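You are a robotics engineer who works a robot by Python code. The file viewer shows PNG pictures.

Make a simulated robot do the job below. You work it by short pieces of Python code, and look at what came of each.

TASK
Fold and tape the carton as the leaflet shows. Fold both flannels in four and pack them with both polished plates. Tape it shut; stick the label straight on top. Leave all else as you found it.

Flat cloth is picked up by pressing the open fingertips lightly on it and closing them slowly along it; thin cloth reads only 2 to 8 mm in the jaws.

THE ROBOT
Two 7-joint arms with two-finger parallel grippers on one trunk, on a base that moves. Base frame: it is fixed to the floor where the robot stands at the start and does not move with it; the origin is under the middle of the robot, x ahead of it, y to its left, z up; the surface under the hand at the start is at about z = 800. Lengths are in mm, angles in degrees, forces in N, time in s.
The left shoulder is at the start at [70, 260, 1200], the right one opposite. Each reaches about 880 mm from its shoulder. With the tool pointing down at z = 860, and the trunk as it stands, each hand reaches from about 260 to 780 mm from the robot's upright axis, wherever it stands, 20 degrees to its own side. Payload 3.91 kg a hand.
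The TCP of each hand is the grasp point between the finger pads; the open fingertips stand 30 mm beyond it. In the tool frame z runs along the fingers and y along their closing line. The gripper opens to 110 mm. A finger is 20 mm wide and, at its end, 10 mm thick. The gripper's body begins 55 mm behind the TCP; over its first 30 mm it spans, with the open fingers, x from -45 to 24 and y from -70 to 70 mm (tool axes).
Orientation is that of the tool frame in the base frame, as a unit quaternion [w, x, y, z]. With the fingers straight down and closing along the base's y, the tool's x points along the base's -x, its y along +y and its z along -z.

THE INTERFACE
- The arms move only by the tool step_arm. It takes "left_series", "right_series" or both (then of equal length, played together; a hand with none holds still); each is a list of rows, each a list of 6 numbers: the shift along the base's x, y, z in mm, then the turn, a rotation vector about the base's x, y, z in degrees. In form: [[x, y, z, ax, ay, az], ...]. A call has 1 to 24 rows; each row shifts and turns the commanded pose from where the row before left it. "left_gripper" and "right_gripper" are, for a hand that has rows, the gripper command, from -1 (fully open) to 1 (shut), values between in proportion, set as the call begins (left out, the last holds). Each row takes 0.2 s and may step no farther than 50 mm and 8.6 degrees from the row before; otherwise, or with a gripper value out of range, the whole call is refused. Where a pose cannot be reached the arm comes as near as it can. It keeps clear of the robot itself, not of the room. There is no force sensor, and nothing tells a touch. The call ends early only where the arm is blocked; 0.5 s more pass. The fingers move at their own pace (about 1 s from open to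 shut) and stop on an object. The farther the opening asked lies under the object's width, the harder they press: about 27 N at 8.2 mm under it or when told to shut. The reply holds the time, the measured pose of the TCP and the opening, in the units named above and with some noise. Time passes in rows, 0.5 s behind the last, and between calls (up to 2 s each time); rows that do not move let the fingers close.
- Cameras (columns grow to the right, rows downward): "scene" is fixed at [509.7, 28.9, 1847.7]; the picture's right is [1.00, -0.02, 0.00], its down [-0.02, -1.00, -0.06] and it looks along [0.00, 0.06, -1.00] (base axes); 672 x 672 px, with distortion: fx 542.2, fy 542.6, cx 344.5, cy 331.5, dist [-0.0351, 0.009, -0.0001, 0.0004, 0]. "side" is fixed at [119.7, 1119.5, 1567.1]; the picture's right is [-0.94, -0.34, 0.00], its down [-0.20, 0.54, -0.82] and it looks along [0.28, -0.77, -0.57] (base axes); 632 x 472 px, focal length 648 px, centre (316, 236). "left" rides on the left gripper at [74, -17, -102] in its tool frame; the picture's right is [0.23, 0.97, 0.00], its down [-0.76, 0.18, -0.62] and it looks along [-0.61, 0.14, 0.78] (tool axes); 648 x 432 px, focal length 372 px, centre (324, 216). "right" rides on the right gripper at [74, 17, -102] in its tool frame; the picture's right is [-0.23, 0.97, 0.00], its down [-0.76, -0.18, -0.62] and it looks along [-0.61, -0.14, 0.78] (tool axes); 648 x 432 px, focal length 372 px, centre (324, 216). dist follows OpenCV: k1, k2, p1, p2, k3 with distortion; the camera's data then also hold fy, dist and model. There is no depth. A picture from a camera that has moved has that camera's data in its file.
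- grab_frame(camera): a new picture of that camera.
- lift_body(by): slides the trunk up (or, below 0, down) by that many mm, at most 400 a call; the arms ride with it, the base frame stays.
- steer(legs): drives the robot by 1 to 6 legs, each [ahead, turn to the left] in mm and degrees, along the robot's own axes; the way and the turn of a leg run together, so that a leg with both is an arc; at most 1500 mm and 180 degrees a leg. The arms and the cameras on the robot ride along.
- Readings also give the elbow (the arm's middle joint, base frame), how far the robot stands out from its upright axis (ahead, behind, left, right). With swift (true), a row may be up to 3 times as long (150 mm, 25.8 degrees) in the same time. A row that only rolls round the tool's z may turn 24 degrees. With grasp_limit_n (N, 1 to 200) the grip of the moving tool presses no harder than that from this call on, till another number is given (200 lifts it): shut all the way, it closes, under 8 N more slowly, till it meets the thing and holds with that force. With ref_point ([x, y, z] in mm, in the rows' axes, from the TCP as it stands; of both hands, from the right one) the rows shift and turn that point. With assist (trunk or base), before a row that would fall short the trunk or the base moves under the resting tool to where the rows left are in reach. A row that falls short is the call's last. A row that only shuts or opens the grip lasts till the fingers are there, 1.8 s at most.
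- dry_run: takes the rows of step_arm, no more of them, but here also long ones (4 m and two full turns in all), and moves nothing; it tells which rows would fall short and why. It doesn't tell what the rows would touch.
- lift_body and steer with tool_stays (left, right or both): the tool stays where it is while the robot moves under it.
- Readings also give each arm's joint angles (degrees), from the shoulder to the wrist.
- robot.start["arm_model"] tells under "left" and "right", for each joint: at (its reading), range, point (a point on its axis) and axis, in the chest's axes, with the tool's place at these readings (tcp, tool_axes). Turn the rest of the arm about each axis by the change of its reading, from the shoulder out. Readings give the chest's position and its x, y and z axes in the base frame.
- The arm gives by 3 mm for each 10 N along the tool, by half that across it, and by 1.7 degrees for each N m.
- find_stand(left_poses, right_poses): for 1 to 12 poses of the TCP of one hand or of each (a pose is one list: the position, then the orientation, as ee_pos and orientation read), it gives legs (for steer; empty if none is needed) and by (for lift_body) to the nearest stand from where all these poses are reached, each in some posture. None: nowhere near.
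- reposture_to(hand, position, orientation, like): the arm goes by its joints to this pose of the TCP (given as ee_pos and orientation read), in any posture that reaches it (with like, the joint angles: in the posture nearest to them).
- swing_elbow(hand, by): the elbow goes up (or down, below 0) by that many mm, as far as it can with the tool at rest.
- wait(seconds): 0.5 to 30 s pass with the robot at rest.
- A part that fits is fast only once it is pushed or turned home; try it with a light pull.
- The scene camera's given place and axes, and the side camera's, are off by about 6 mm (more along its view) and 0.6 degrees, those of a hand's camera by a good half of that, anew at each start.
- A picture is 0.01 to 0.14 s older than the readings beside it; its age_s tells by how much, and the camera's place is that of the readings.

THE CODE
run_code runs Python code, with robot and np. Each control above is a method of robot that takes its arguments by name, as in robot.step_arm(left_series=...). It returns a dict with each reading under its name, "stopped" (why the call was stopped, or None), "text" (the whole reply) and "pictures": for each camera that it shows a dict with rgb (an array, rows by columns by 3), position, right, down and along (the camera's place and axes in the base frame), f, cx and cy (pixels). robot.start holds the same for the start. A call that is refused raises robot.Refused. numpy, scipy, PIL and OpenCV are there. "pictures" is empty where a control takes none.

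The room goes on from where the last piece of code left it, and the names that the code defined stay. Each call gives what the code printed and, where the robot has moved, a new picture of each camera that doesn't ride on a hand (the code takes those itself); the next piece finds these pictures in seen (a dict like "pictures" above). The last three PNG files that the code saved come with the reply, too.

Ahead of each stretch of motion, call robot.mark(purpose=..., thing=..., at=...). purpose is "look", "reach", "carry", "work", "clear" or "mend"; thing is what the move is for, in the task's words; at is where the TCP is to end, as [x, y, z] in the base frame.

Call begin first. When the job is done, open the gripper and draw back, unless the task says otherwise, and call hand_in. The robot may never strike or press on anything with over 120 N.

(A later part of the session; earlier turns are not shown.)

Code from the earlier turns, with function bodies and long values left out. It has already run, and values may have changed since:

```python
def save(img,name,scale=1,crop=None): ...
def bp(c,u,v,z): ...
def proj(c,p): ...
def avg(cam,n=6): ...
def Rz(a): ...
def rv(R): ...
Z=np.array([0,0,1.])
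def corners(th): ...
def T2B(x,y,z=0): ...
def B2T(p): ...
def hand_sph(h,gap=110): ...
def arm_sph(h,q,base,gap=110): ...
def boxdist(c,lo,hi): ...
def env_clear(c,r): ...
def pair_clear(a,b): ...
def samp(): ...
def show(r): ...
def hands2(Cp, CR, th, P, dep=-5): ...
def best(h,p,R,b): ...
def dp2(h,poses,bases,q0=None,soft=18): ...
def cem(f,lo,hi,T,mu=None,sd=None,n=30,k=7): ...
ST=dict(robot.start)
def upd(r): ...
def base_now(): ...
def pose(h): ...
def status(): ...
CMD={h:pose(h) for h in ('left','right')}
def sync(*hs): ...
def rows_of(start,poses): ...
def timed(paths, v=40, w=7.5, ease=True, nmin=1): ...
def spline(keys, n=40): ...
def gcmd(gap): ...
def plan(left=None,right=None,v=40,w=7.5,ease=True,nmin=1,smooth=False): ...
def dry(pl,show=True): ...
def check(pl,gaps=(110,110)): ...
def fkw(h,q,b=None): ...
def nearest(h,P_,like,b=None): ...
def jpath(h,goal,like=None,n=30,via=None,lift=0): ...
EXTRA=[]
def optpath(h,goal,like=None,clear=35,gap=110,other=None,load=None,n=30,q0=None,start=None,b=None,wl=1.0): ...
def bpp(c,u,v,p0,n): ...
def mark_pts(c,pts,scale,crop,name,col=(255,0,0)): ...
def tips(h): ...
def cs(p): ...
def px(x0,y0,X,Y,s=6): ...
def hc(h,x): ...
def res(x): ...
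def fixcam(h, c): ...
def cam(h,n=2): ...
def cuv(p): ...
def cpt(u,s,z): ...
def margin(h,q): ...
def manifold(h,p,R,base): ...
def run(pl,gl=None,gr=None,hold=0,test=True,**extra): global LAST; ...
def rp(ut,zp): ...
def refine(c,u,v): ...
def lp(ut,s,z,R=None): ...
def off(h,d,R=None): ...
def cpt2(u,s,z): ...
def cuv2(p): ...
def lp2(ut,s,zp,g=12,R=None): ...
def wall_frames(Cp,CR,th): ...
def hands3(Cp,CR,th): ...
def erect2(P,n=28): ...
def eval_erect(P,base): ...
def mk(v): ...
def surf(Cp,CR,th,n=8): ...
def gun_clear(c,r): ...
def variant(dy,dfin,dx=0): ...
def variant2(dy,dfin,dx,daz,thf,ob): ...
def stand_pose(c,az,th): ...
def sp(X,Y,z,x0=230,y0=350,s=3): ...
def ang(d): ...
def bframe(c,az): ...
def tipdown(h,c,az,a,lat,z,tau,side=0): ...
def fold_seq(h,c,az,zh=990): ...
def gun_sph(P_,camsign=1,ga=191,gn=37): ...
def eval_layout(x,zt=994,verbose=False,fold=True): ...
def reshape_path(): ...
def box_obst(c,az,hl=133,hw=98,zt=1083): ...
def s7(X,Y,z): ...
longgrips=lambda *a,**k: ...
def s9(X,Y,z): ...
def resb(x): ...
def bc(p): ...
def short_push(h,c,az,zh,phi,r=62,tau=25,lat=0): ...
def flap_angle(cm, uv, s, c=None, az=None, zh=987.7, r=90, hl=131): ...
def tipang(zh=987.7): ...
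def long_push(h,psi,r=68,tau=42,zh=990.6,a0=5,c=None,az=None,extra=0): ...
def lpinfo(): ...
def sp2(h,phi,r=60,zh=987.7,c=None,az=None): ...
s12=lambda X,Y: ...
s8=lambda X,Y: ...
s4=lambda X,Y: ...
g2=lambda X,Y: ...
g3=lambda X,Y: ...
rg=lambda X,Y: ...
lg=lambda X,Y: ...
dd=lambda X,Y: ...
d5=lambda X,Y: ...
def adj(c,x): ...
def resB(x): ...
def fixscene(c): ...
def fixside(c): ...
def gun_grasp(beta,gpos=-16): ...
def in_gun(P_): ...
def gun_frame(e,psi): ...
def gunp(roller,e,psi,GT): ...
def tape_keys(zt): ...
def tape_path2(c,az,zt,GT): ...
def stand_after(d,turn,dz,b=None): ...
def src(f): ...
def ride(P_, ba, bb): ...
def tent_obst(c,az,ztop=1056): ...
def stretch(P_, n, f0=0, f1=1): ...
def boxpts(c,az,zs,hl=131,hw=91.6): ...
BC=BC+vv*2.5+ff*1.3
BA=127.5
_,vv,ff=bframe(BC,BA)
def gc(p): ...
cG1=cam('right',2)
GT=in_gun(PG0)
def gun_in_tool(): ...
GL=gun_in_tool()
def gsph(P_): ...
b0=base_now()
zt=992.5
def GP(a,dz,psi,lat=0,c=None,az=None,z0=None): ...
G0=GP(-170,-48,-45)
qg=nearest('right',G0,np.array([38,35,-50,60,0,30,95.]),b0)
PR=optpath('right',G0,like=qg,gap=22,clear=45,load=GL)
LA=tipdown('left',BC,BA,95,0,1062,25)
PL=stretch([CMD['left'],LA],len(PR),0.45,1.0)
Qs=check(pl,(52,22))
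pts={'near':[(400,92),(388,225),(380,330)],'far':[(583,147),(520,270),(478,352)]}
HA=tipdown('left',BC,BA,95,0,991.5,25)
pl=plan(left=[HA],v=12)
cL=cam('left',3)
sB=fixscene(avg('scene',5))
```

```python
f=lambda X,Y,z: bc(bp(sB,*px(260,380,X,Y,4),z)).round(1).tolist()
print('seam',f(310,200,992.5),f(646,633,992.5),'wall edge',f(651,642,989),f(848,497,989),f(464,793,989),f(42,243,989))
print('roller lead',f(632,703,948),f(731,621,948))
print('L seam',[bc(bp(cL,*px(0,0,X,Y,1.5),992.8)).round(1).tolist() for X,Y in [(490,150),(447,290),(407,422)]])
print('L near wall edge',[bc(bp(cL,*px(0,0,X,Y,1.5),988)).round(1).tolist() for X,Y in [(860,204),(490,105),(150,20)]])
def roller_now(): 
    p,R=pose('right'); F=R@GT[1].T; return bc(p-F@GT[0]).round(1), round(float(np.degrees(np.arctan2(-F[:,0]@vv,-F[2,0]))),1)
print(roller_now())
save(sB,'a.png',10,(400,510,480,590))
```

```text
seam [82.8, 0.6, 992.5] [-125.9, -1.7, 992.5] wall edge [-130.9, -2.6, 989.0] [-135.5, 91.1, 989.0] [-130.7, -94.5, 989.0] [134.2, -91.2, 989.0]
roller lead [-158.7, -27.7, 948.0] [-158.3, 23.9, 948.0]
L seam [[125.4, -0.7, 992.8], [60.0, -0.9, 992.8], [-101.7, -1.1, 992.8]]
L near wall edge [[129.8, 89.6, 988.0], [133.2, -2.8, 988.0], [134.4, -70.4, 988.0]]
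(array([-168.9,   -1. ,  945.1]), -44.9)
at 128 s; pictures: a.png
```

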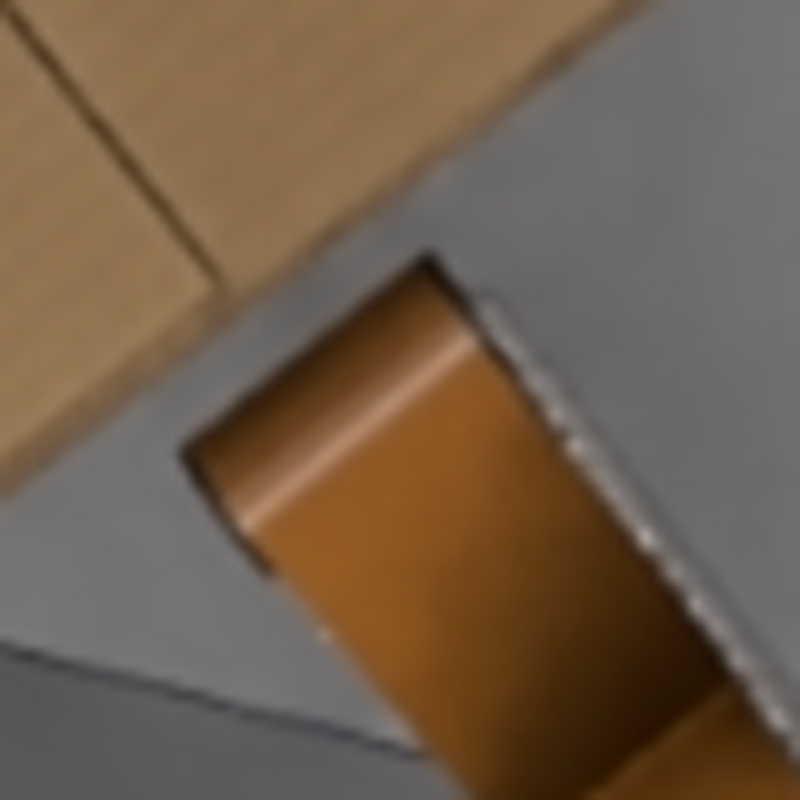

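```python
def GPy(a,dz,psi,lat=0,yaw=0,**k):
    P_=GP(a,dz,psi,lat,**k); F=P_[1]@GT[1].T; r=P_[0]-F@GT[0]; Y=Rz(yaw)
    return (r+Y@(P_[0]-r),Y@P_[1])
def rerr():
    p,R=pose('right'); F=R@GT[1].T; r=p-F@GT[0]; Fc=CMD['right'][1]@GT[1].T; rc=CMD['right'][0]-Fc@GT[0]
    d=r-rc; w=np.degrees(rv(R@CMD['right'][1].T))
    print('roller',bc(r).round(1),'d(a,lat,z)',np.round([d@vv,d@ff,d[2]],1),'rot(vv,ff,z)',np.round([w@vv,w@ff,w[2]],2),'gap',ST['right_finger_gap'])
rerr()
G1=GPy(-139.5,-48,-45,0,-1)
robot.mark(purpose='work',thing='tape on the carton',at=[float(x) for x in G1[0]])
pl=plan(right=[GPy(-150,-48,-45,0,-1),G1],v=7); print(run(pl,hold=1)); rerr()
sC=fixscene(avg('scene',5)); save(sC,'a.png',6,(370,480,520,630))
cR=cam('right',2); save(np.vstack([cG1['rgb'],cR['rgb']]),'b.png',1.2)
```

```text
roller [-168.9   -1.   945.1] d(a,lat,z) [ 1.1 -1.   0.6] rot(vv,ff,z) [ 0.1 -0.1 -0. ] gap 21.9
err {'right': ([-0.2, -2.8, 1.2], 1.1, 21.9)}
right joints allow a turn about the tool's z of: [150.0, -340.0]
True
roller [-143.6   -0.9  942.9] d(a,lat,z) [-4.1 -0.9 -1.6] rot(vv,ff,z) [-0.1 -1.1 -0.3] gap 21.9
at 130 s; pictures: scene, side, a.png, b.png
```

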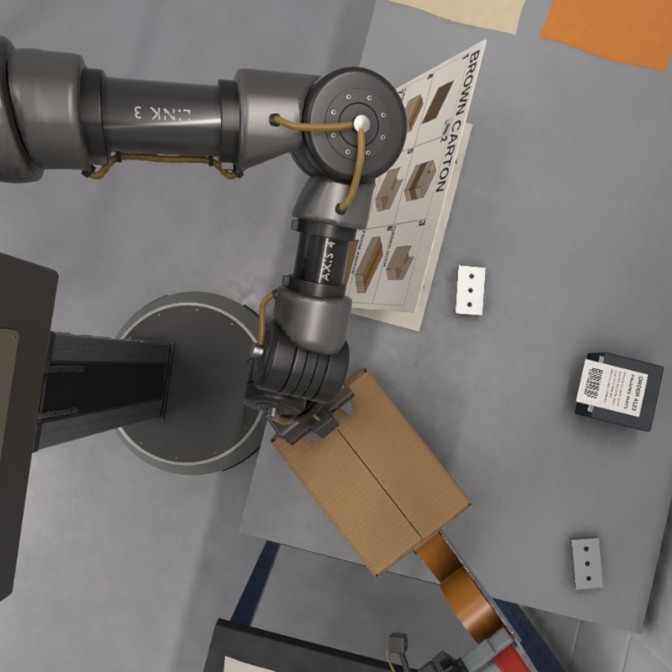

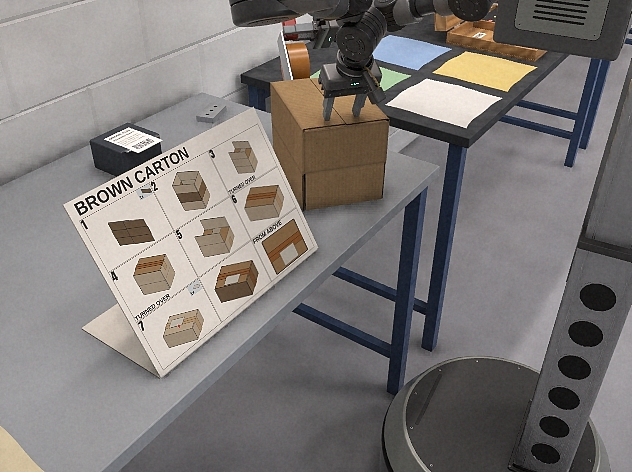

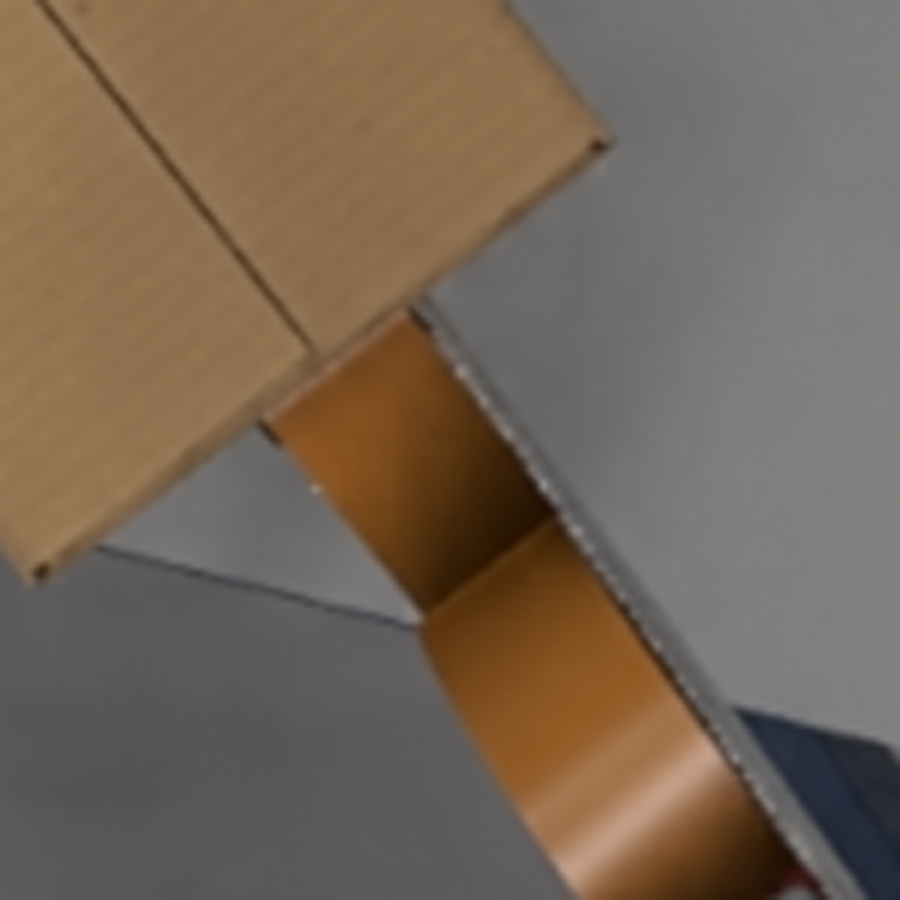

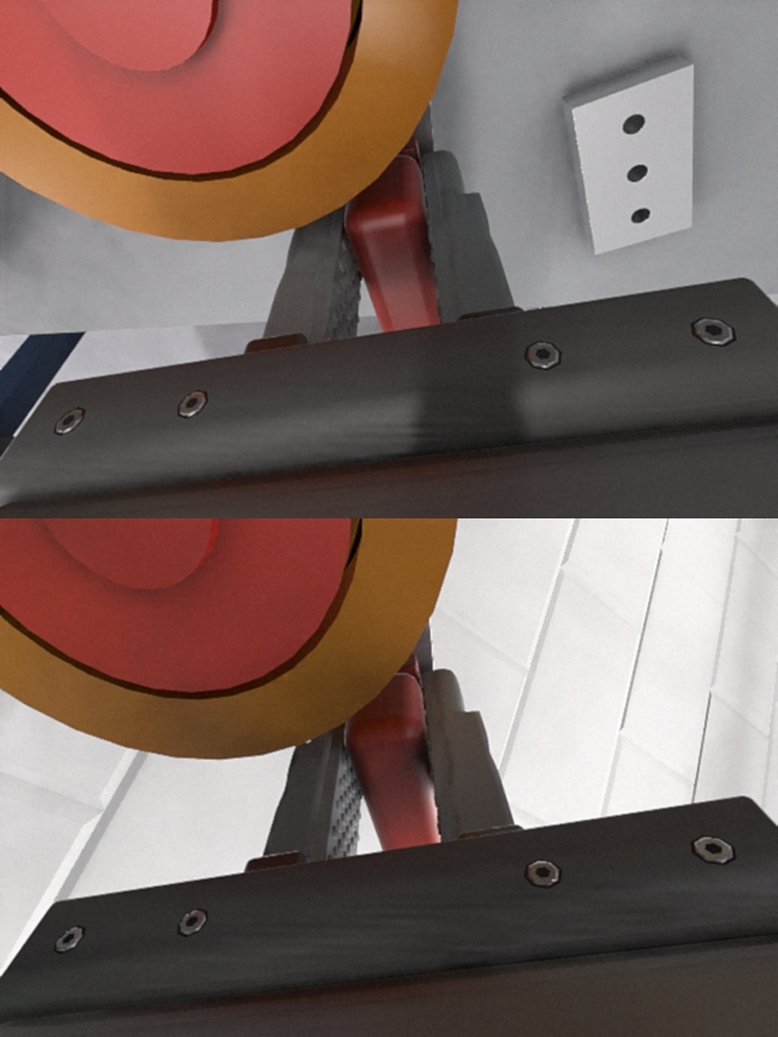

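```python
keys=[GPy(-140,-25,-39,0,-1),GPy(-140.5,-4,-31,0,-1),GPy(-139.3,2,-27,0,-1),GPy(-136.5,6,-23,0,-0.8),GPy(-132.5,9.3,-19,0,-0.6),GPy(-126,10.5,-14,0,-0.4),GPy(-105,10.3,-4,0,0),GPy(-80,10.3,5,0,0)]
pl=plan(right=keys,v=14,w=3.5); print(len(pl['right'])); check(pl,(54,22))
robot.mark(purpose='work',thing='tape on the carton',at=[float(x) for x in keys[-1][0]])
print(run(pl)); rerr(); status()
sC=fixscene(avg('scene',5)); save(sC,'a.png',5,(330,440,520,630))
cL=cam('left',2); save(cL,'b.png',1.5)
```

```text
20
n 20 {} {'right': (19, 6, [14, 6, 5, 108, -54, -16, 24])}
err {'right': ([-0.2, 0.9, 0.7], 0.1, 21.9)}
right joints allow a turn about the tool's z of: [150.0, -210.0]
True
roller [ -79.3    0.4 1003.4] d(a,lat,z) [0.7 0.4 0.6] rot(vv,ff,z) [-0.  -0.1  0.1] gap 21.9
left [ 482.7  -48.  1024.3] z [0.26, -0.34, -0.9] x [-0.55, 0.72, -0.43] gap 53.2 q [75, 16, -106, 114, -57, -40, 132]
right [ 602.1 -218.6 1186.1] z [0.79, 0.61, 0.0] x [0.05, -0.06, -1.0] gap 21.9 q [14, 19, -11, 109, -36, -12, 30]
base [43.7, -18.7, -7.8, 1427.1] t 134.9
at 135 s; pictures: scene, side, a.png, b.png
```

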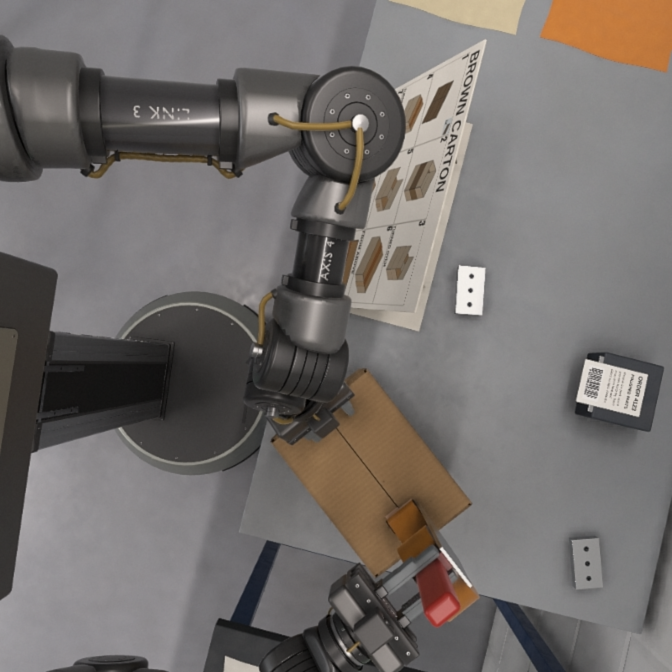

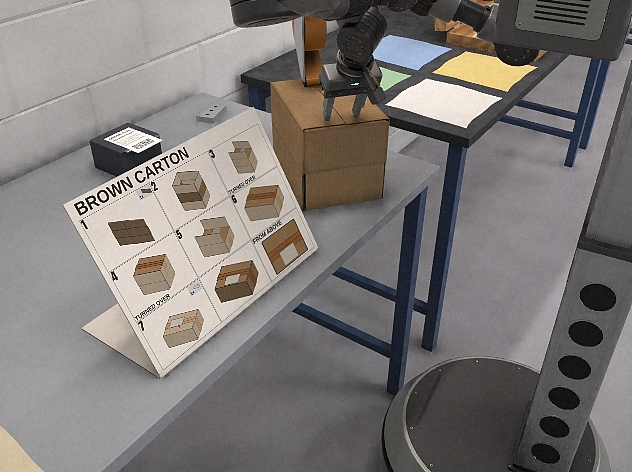

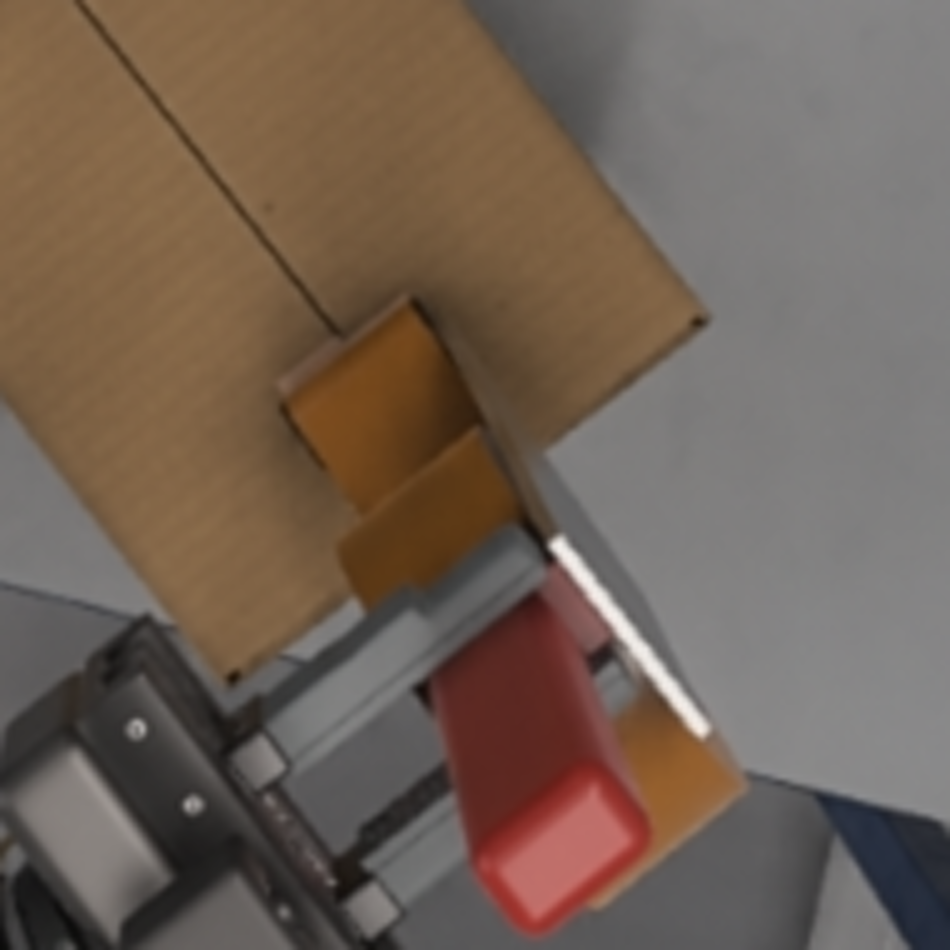

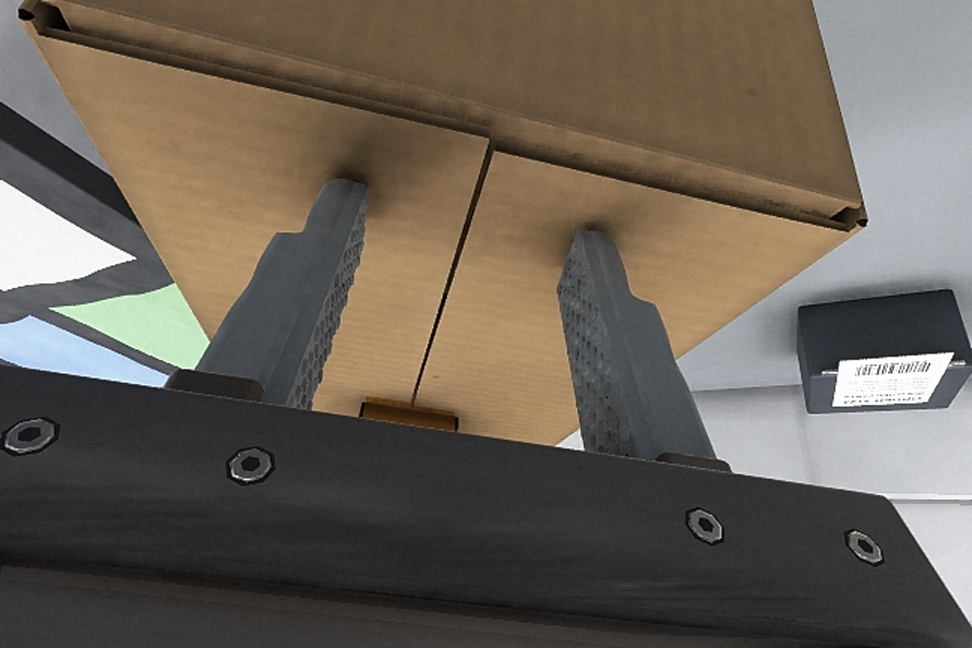

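```python
cL=cam('left',6); save(cL,'a.png',10,(225,245,325,305))
dC=fixside(avg('side',8)); save(dC,'b.png',10,(270,30,360,115))
save(sC,'c.png',12,(375,490,445,560))
```

```text
at 135 s; pictures: a.png, b.png, c.png
```

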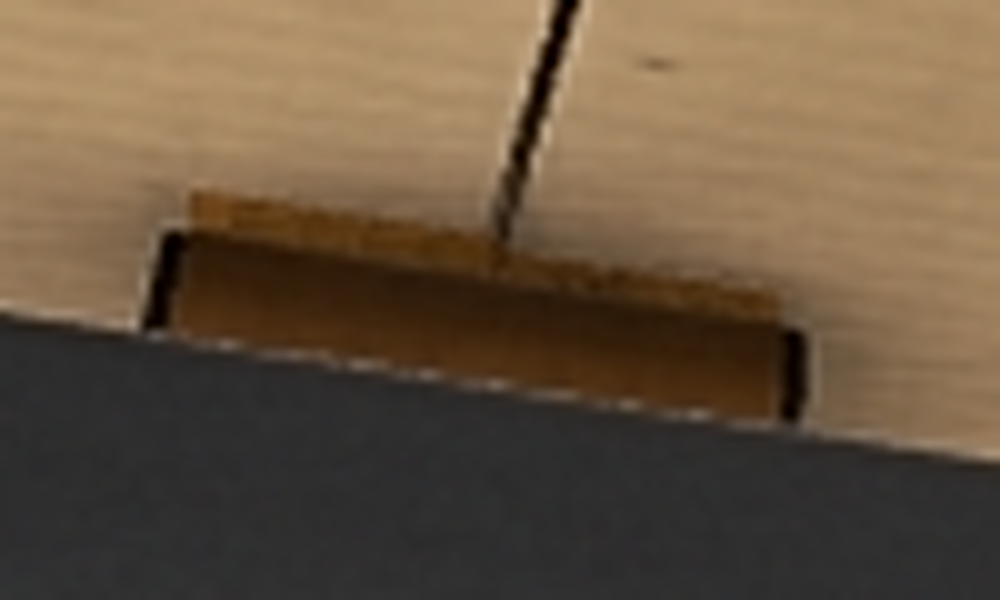

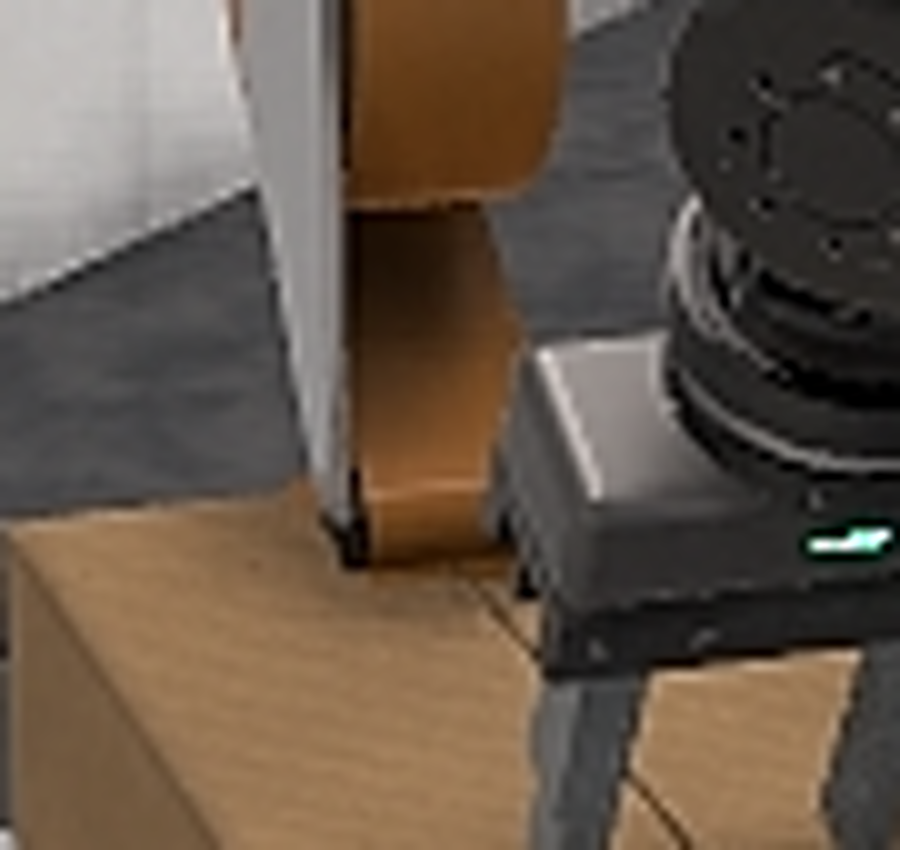

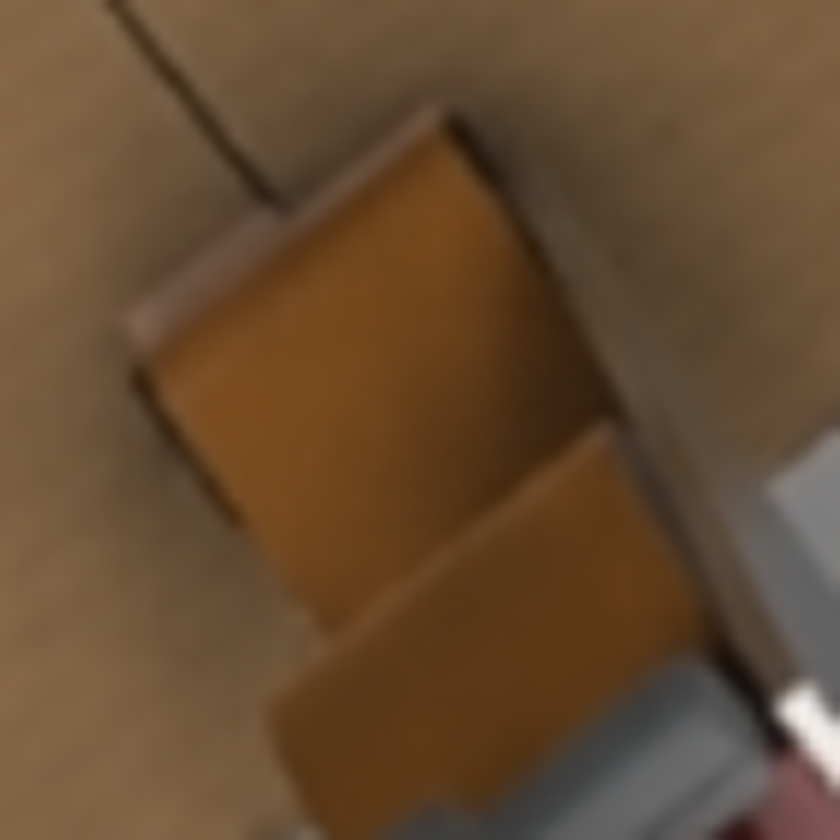

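```python
top1=[GPy(-40,9.6,10),GPy(50,9.6,10)]
fin=[GPy(100,9.6,16),GPy(126,9.8,30,0,-0.4),GPy(134,9,38,0,-0.7),GPy(139,5.5,45,0,-1),GPy(141.8,0,52,0,-1),GPy(142.3,-10,60,0,-1),GPy(142.3,-35,72,0,-1),GPy(142.3,-68,75,0,-1)]
cut=[GPy(144,-68,55,0,-1),GPy(146,-68,38,0,-1)]
pl=plan(right=top1+fin+cut,v=25,w=6); print(len(pl['right'])); dry(pl); Qs=check(pl,(54,22)); print(Qs['right'].round().astype(int))
print(ST['right_elbow'])
```

```text
28
right hand would fall short: row 9, 10, 11, 12, 13, 14, 15, 16, 17, 18, 19, 20, 21, 22, 23, 24 (row 9: the arm would meet the other arm; short by 23.0 mm and 4.0 degrees; another posture of the arm reaches the last pose; with assist the robot looks for a place from which the rows are in reach)
n 28 {'pair': (-51, 10)} {'right': (14, 25, [20, 12, -98, 111, 54, -18, -32])}
[[  15   23  -19  111  -28  -12   31]
 [  15   25  -25  115  -22  -15   29]
 [  18   30  -38  118  -10  -17   28]
 [  24   34  -53  120    5  -20   28]
 [  21   32  -53  122    5  -23   24]
 [  20   30  -55  124    8  -25   20]
 [  28   31  -73  125   24  -28   16]
 [  23   27  -69  127   23  -30    8]
 [  18   23  -67  127   23  -31    0]
 [  33   22  -93  127   48  -32   -8]
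 [  33   18  -98  127   56  -32  -18]
 [  31   15  -99  126   59  -32  -28]
 [  23   12  -94  125   55  -30  -38]
 [  19   10  -93  122   54  -28  -47]
 [  18    8  -96  119   56  -25  -53]
 [  18    6  -99  115   59  -22  -57]
 [  18    5 -103  111   61  -20  -60]
 [  18    4 -105  106   62  -18  -62]
 [  16    3 -105  100   61  -14  -64]
 [  15    3 -106   95   61  -11  -64]
 [  13    2 -104   90   59   -7  -63]
 [  13    3 -102   91   57   -7  -60]
 [  15    5 -103   96   58  -10  -55]
 [  17    6 -103  100   59  -12  -51]
 [  19    7 -104  103   60  -15  -45]
 [  20    9 -102  106   58  -16  -40]
 [  20   11 -100  109   56  -18  -35]
 [  20   12  -98  111   54  -18  -32]]
[182.0, -417.0, 1086.0]
at 135 s; pictures: scene, side
```

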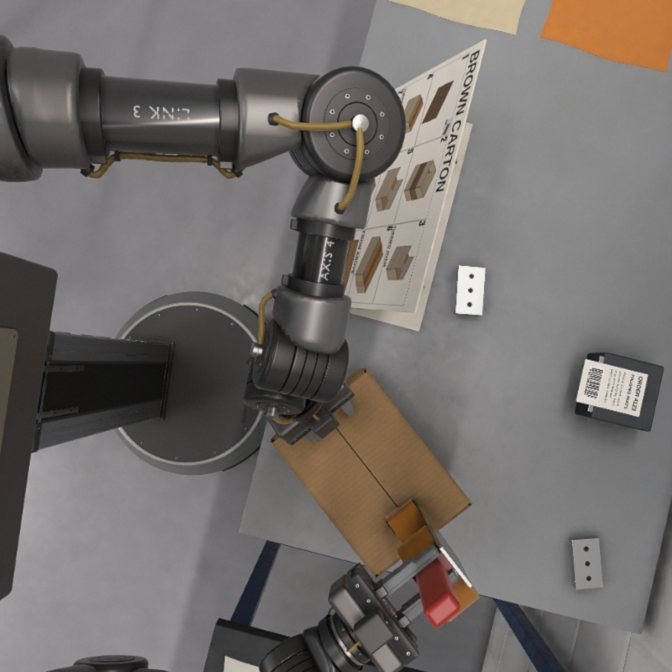

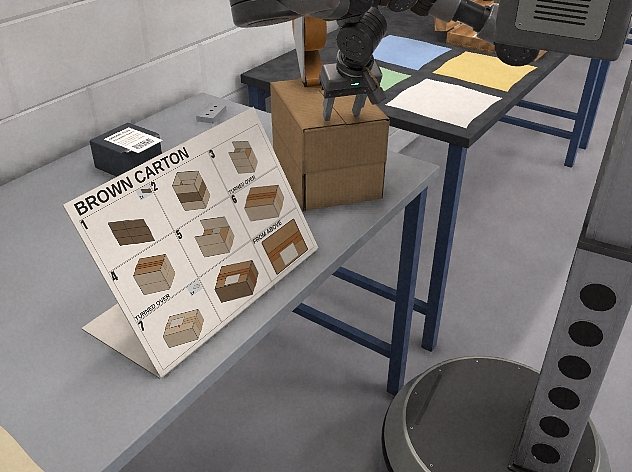

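```python
pl=plan(right=top1,v=18,w=4); ql=np.array(ST['left_joint angles'])
print([round(pair_clear(gsph(P_),arm_sph('left',ql,b0,54))) for P_ in pl['right']])
robot.mark(purpose='work',thing='tape on the carton',at=[float(x) for x in top1[-1][0]])
print(run(pl)); rerr(); status()
sC=fixscene(avg('scene',5)); save(sC,'a.png',4,(260,380,500,620))
cL=cam('left',2); save(cL,'b.png',1.5)
```

```text
[149, 138, 126, 114, 98, 82, 66, 50, 34, 27]
err {'right': ([-1.0, 0.8, 1.2], 0.3, 21.9)}
right joints allow a turn about the tool's z of: [160.0, -190.0]
True
roller [  50.4    0.2 1003.4] d(a,lat,z) [0.4 0.2 1.3] rot(vv,ff,z) [-0.2 -0.2 -0.1] gap 21.9
left [ 482.6  -48.  1024.3] z [0.26, -0.34, -0.9] x [-0.55, 0.72, -0.43] gap 53.2 q [75, 16, -106, 113, -57, -40, 132]
right [ 512.5 -102.9 1187.1] z [0.8, 0.61, 0.0] x [0.11, -0.13, -0.99] gap 21.9 q [2, 8, -20, 125, -28, -27, 12]
base [43.5, -18.5, -7.8, 1427.1] t 137.2
at 137 s; pictures: scene, side, a.png, b.png
```

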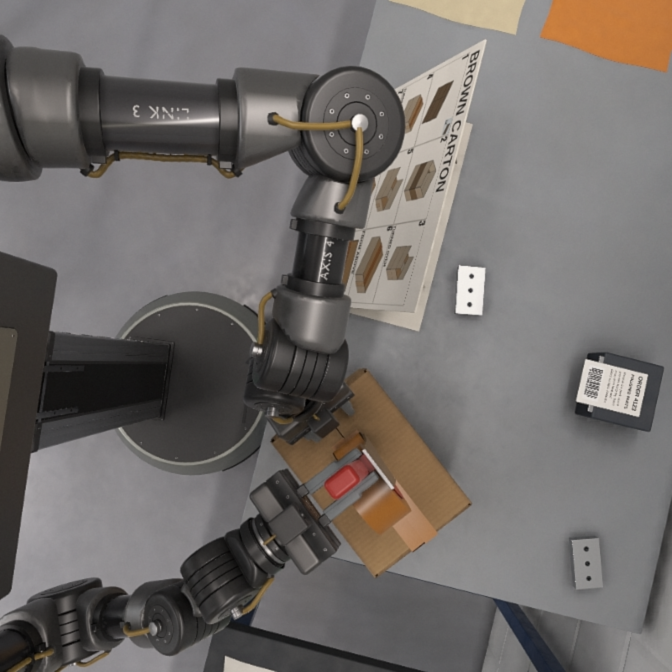

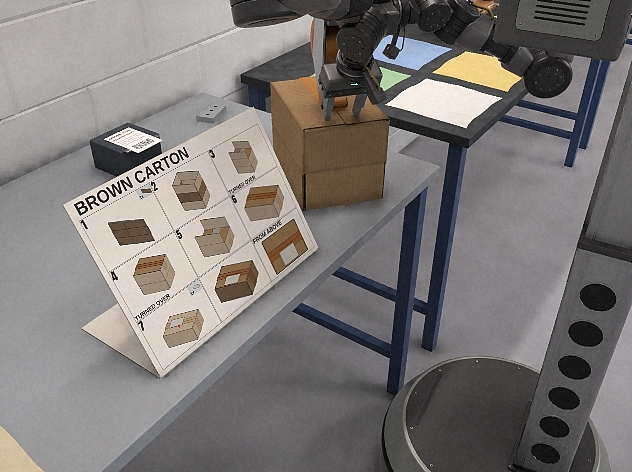

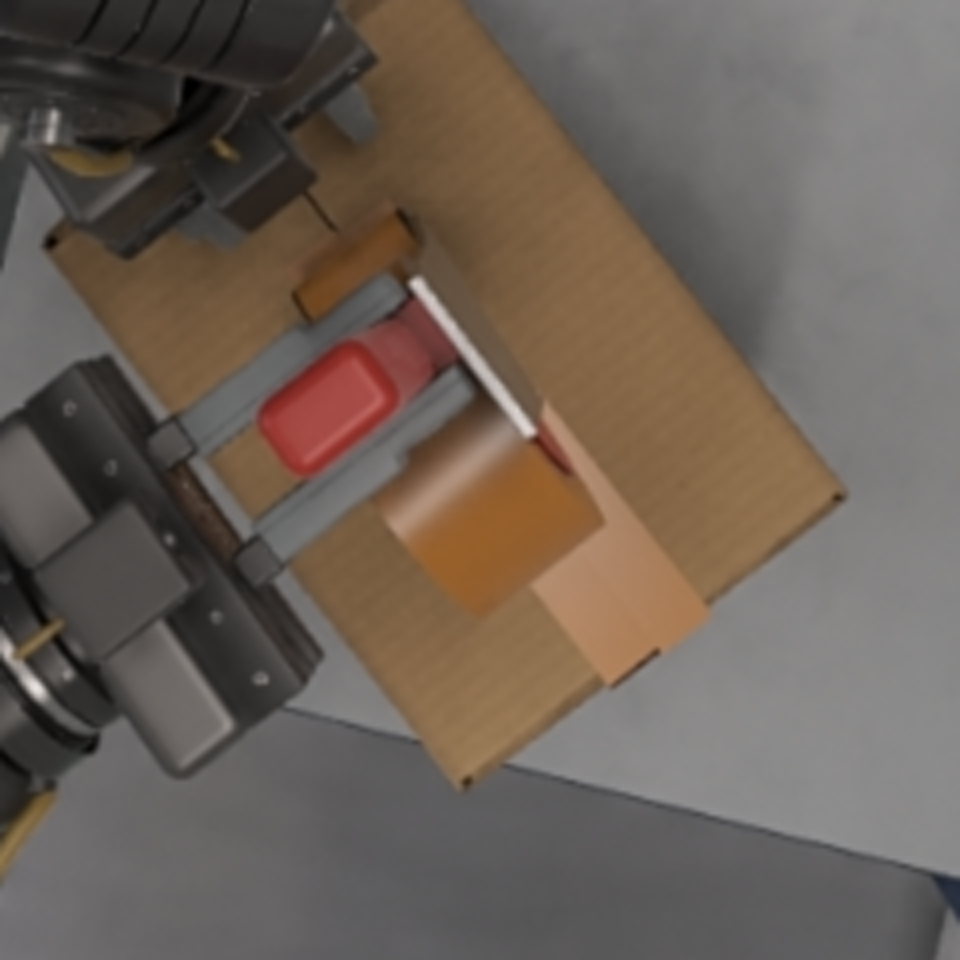

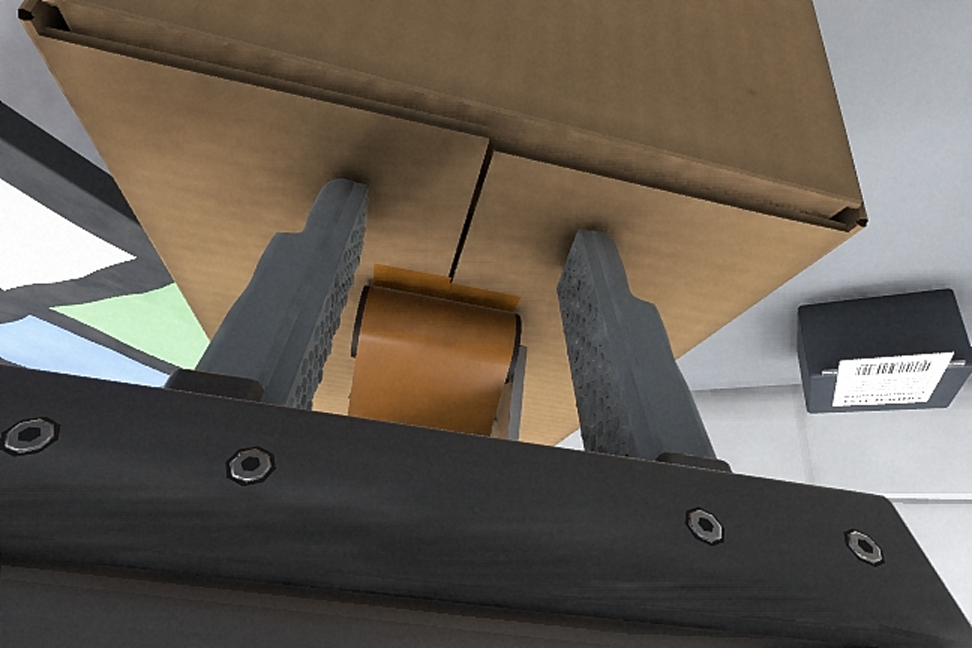

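```python
HB=tipdown('left',BC,BA,70,66,996.5,10,38)
keys=[off('left',Z*18+vv*4),tipdown('left',BC,BA,100,38,1022,21,10),tipdown('left',BC,BA,88,66,1024,14,30),tipdown('left',BC,BA,72,66,1014,10,38),HB]
pl=plan(left=keys,v=22,w=7,smooth=True); Qs=check(pl,(54,22)); g=gsph(pose('right'))
print([round(pair_clear(g,arm_sph('left',q,b0,30))) for q in Qs['left']])
qB=Qs['left'][-1]
plr=plan(right=fin+cut,v=25,w=6); print([round(pair_clear(gsph(P_),arm_sph('left',qB,b0,0))) for P_ in plr['right']])
robot.mark(purpose='work',thing='carton (steady it)',at=[float(x) for x in HB[0]])
k=2
p1={'left':pl['left']}
print(len(pl['left']))
```

```text
n 10 {'pair': (32, 1), 'Lleaflet': (27, 6)} {'left': (23, 11, [77, 17, -106, 68, -52, 32, 104])}
[25, 31, 31, 26, 26, 31, 39, 34, 23, 20]
[27, 27, 32, 35, 41, 44, 47, 52, 60, 66, 68, 69, 72, 78, 86, 88, 86, 84, 79, 70, 62, 59]
10
at 137 s; pictures: none, as the robot has not moved
```

```python
HB=tipdown('left',BC,BA,62,67,995.5,3,38)
keys=[off('left',Z*18+vv*4),tipdown('left',BC,BA,98,40,1022,19,10),tipdown('left',BC,BA,82,67,1024,9,29),tipdown('left',BC,BA,64,67,1014,3,38),HB]
pl=plan(left=keys,v=20,w=7,smooth=True); Qs=check(pl,(30,22))
cl=[round(pair_clear(g,arm_sph('left',q,b0,30))) for q in Qs['left']]; print(cl)
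if min(cl)>12:
    robot.mark(purpose='work',thing='carton (steady it)',at=[float(x) for x in HB[0]])
    print(run(pl,gl=0)); rerr(); status()
    plr=plan(right=fin+cut,v=25,w=6); dry(plr)
    cL=cam('left',2); save(cL,'b.png',1.5)
```

```text
n 10 {'pair': (26, 4), 'Lleaflet': (38, 6)} {'left': (23, 13, [80, 10, -116, 60, -51, 42, 104])}
[25, 31, 28, 21, 18, 24, 34, 31, 21, 17]
err {'left': ([-0.4, 0.4, 3.4], 0.3, 0.0)}
left joints allow a turn about the tool's z of: [300.0, -90.0]
True
roller [  51.1    0.8 1003.4] d(a,lat,z) [1.1 0.8 1.3] rot(vv,ff,z) [-0.1 -0.1 -0.2] gap 21.9
left [ 577.6  -31.  1022.5] z [-0.46, -0.41, -0.78] x [-0.63, 0.78, -0.04] gap 0.0 q [78, 10, -107, 57, -61, 38, 97]
right [ 512.8 -102.2 1187.1] z [0.8, 0.6, 0.0] x [0.1, -0.13, -0.99] gap 21.9 q [2, 7, -21, 125, -28, -27, 12]
base [44.1, -18.5, -7.8, 1426.5] t 139.5
every row is in reach
at 139 s; pictures: scene, side, b.png
```

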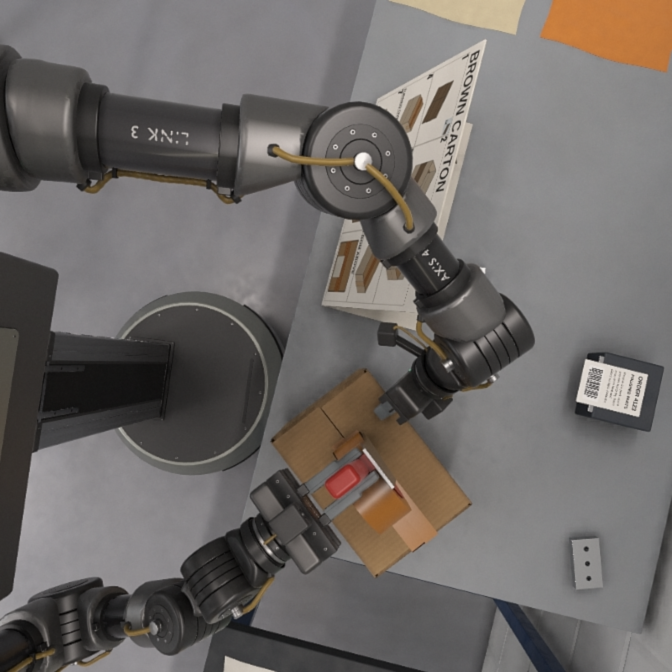

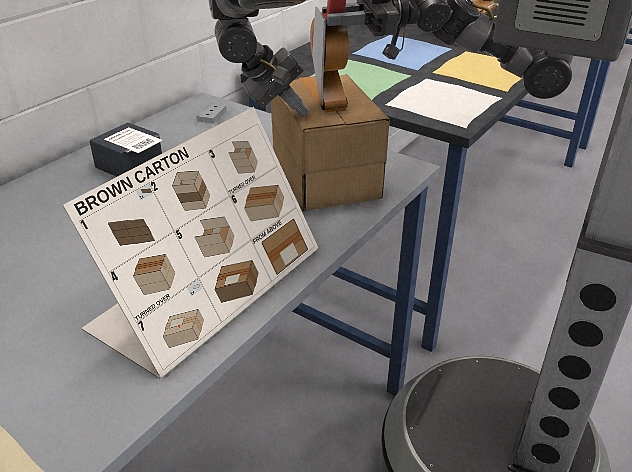

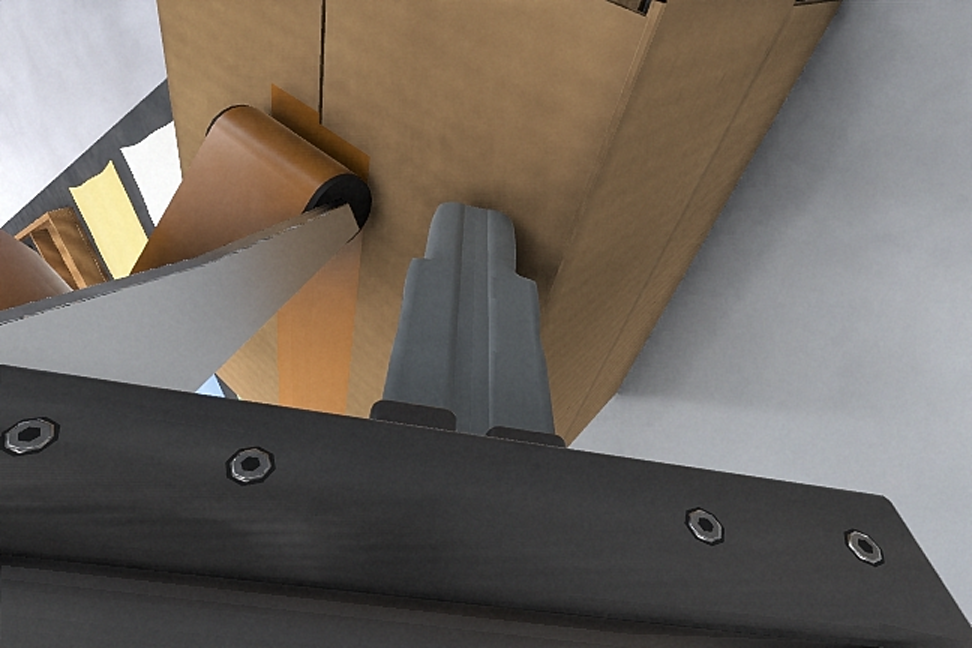

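```python
fin=[GPy(100,9.6,16),GPy(126,9.6,30,0,-0.4),GPy(133.5,8.6,38,0,-0.7),GPy(138.5,5,45,0,-1),GPy(141.2,-0.5,52,0,-1),GPy(141.7,-10,60,0,-1),GPy(141.7,-35,72,0,-1),GPy(141.7,-66,75,0,-1)]
pl=plan(right=fin,v=20,w=4.5); print(len(pl['right']))
robot.mark(purpose='work',thing='tape on the carton',at=[float(x) for x in fin[-1][0]])
print(run(pl)); rerr(); status()
dC=fixside(avg('side',5)); save(dC,'a.png',5,(250,50,450,230))
sC=fixscene(avg('scene',5)); save(sC,'b.png',3,(200,300,500,620))
```

```text
20
err {'right': ([-0.4, 1.1, -0.6], 0.3, 21.9)}
right joints allow a turn about the tool's z of: [20.0, -110.0]
True
roller [143.2   0.4 925.1] d(a,lat,z) [ 1.5  0.4 -1.4] rot(vv,ff,z) [0.1 0.2 0.1] gap 21.9
left [ 577.7  -31.  1022.4] z [-0.46, -0.41, -0.78] x [-0.63, 0.78, -0.04] gap 0.0 q [78, 10, -107, 57, -61, 38, 97]
right [ 356.3  106.4 1007.9] z [0.8, 0.6, 0.0] x [0.57, -0.77, -0.27] gap 21.9 q [-19, -4, -52, 93, 6, 7, -91]
base [44.7, -18.5, -7.8, 1427.2] t 143.8
at 144 s; pictures: scene, side, a.png, b.png
```

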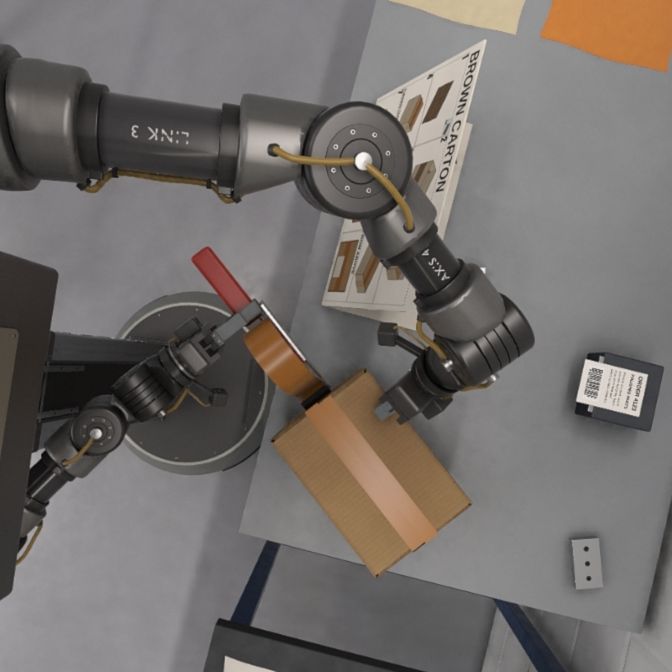

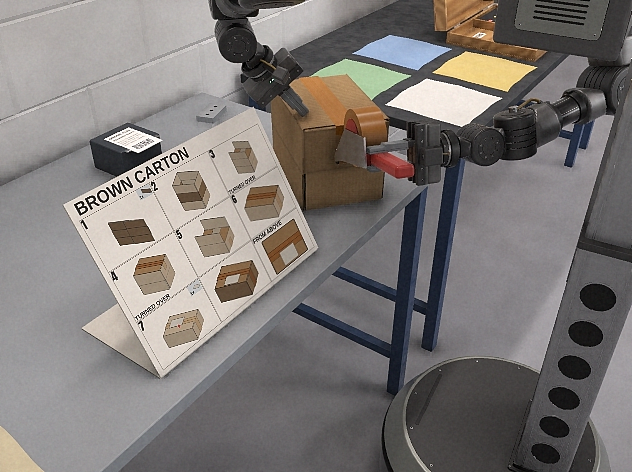

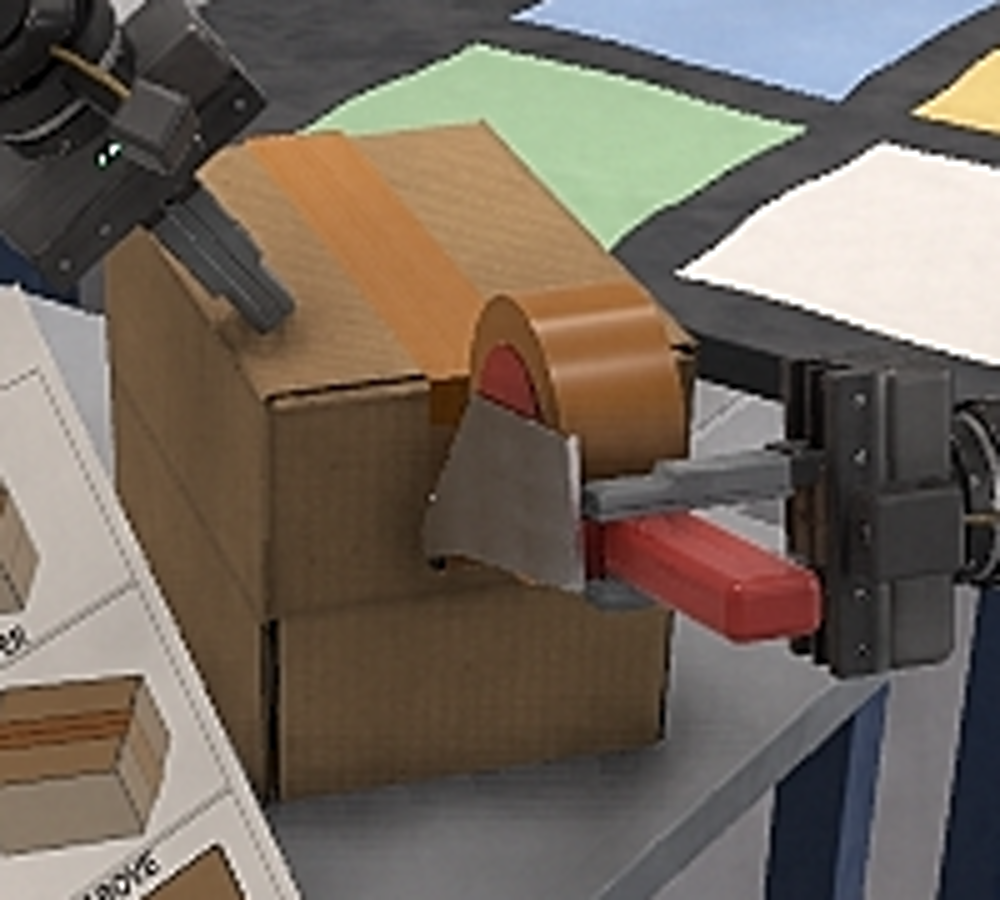

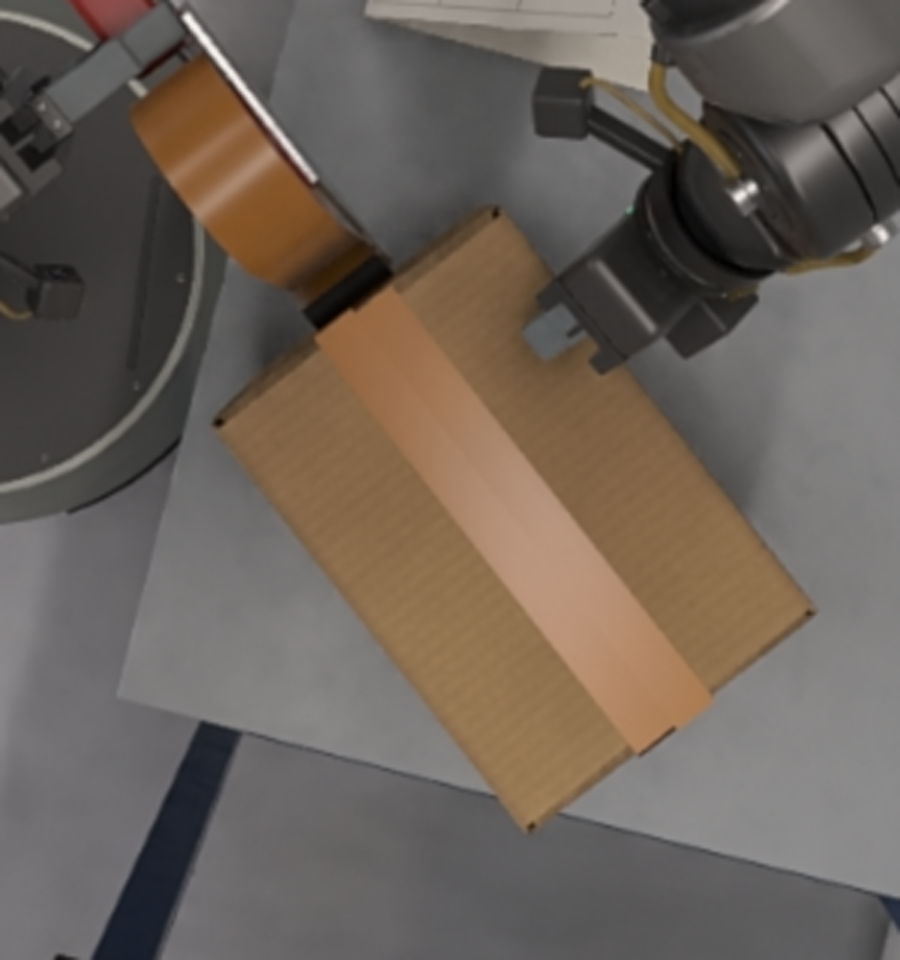

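```python
dC=fixside(avg('side',12)); sC=fixscene(avg('scene',12))
im=np.clip(dC['rgb'].astype(float)*1.7,0,255).astype(np.uint8); save(im,'a.png',14,(315,110,385,180))
im=np.clip(sC['rgb'].astype(float)*1.5,0,255).astype(np.uint8); save(im,'b.png',14,(280,360,350,430))
cL=cam('left',2); save(cL,'c.png',1.5)
p,R=pose('right'); F=R@GT[1].T; r_=p-F@GT[0]
for nm,q in [('roller',[0,0,24]),('blade',[-10.8,-27.8,24]),('roller2',[0,0,-24]),('blade2',[-10.8,-27.8,-24])]:
    P=r_+F@np.array(q); print(nm,bc(P).round(1),((proj(dC,P)+0.5-[315,110])*14).round(),((proj(sC,P)+0.5-[280,360])*14).round())
```

```text
roller [142.8  24.4 925.1] [313. 677.] [657. 390.]
blade [145.9  24.5 954.7] [324. 506.] [632. 379.]
roller2 [143.6 -23.6 925.2] [620. 632.] [338. 637.]
blade2 [146.7 -23.5 954.8] [635. 462.] [302. 635.]
at 144 s; pictures: a.png, b.png, c.png
```

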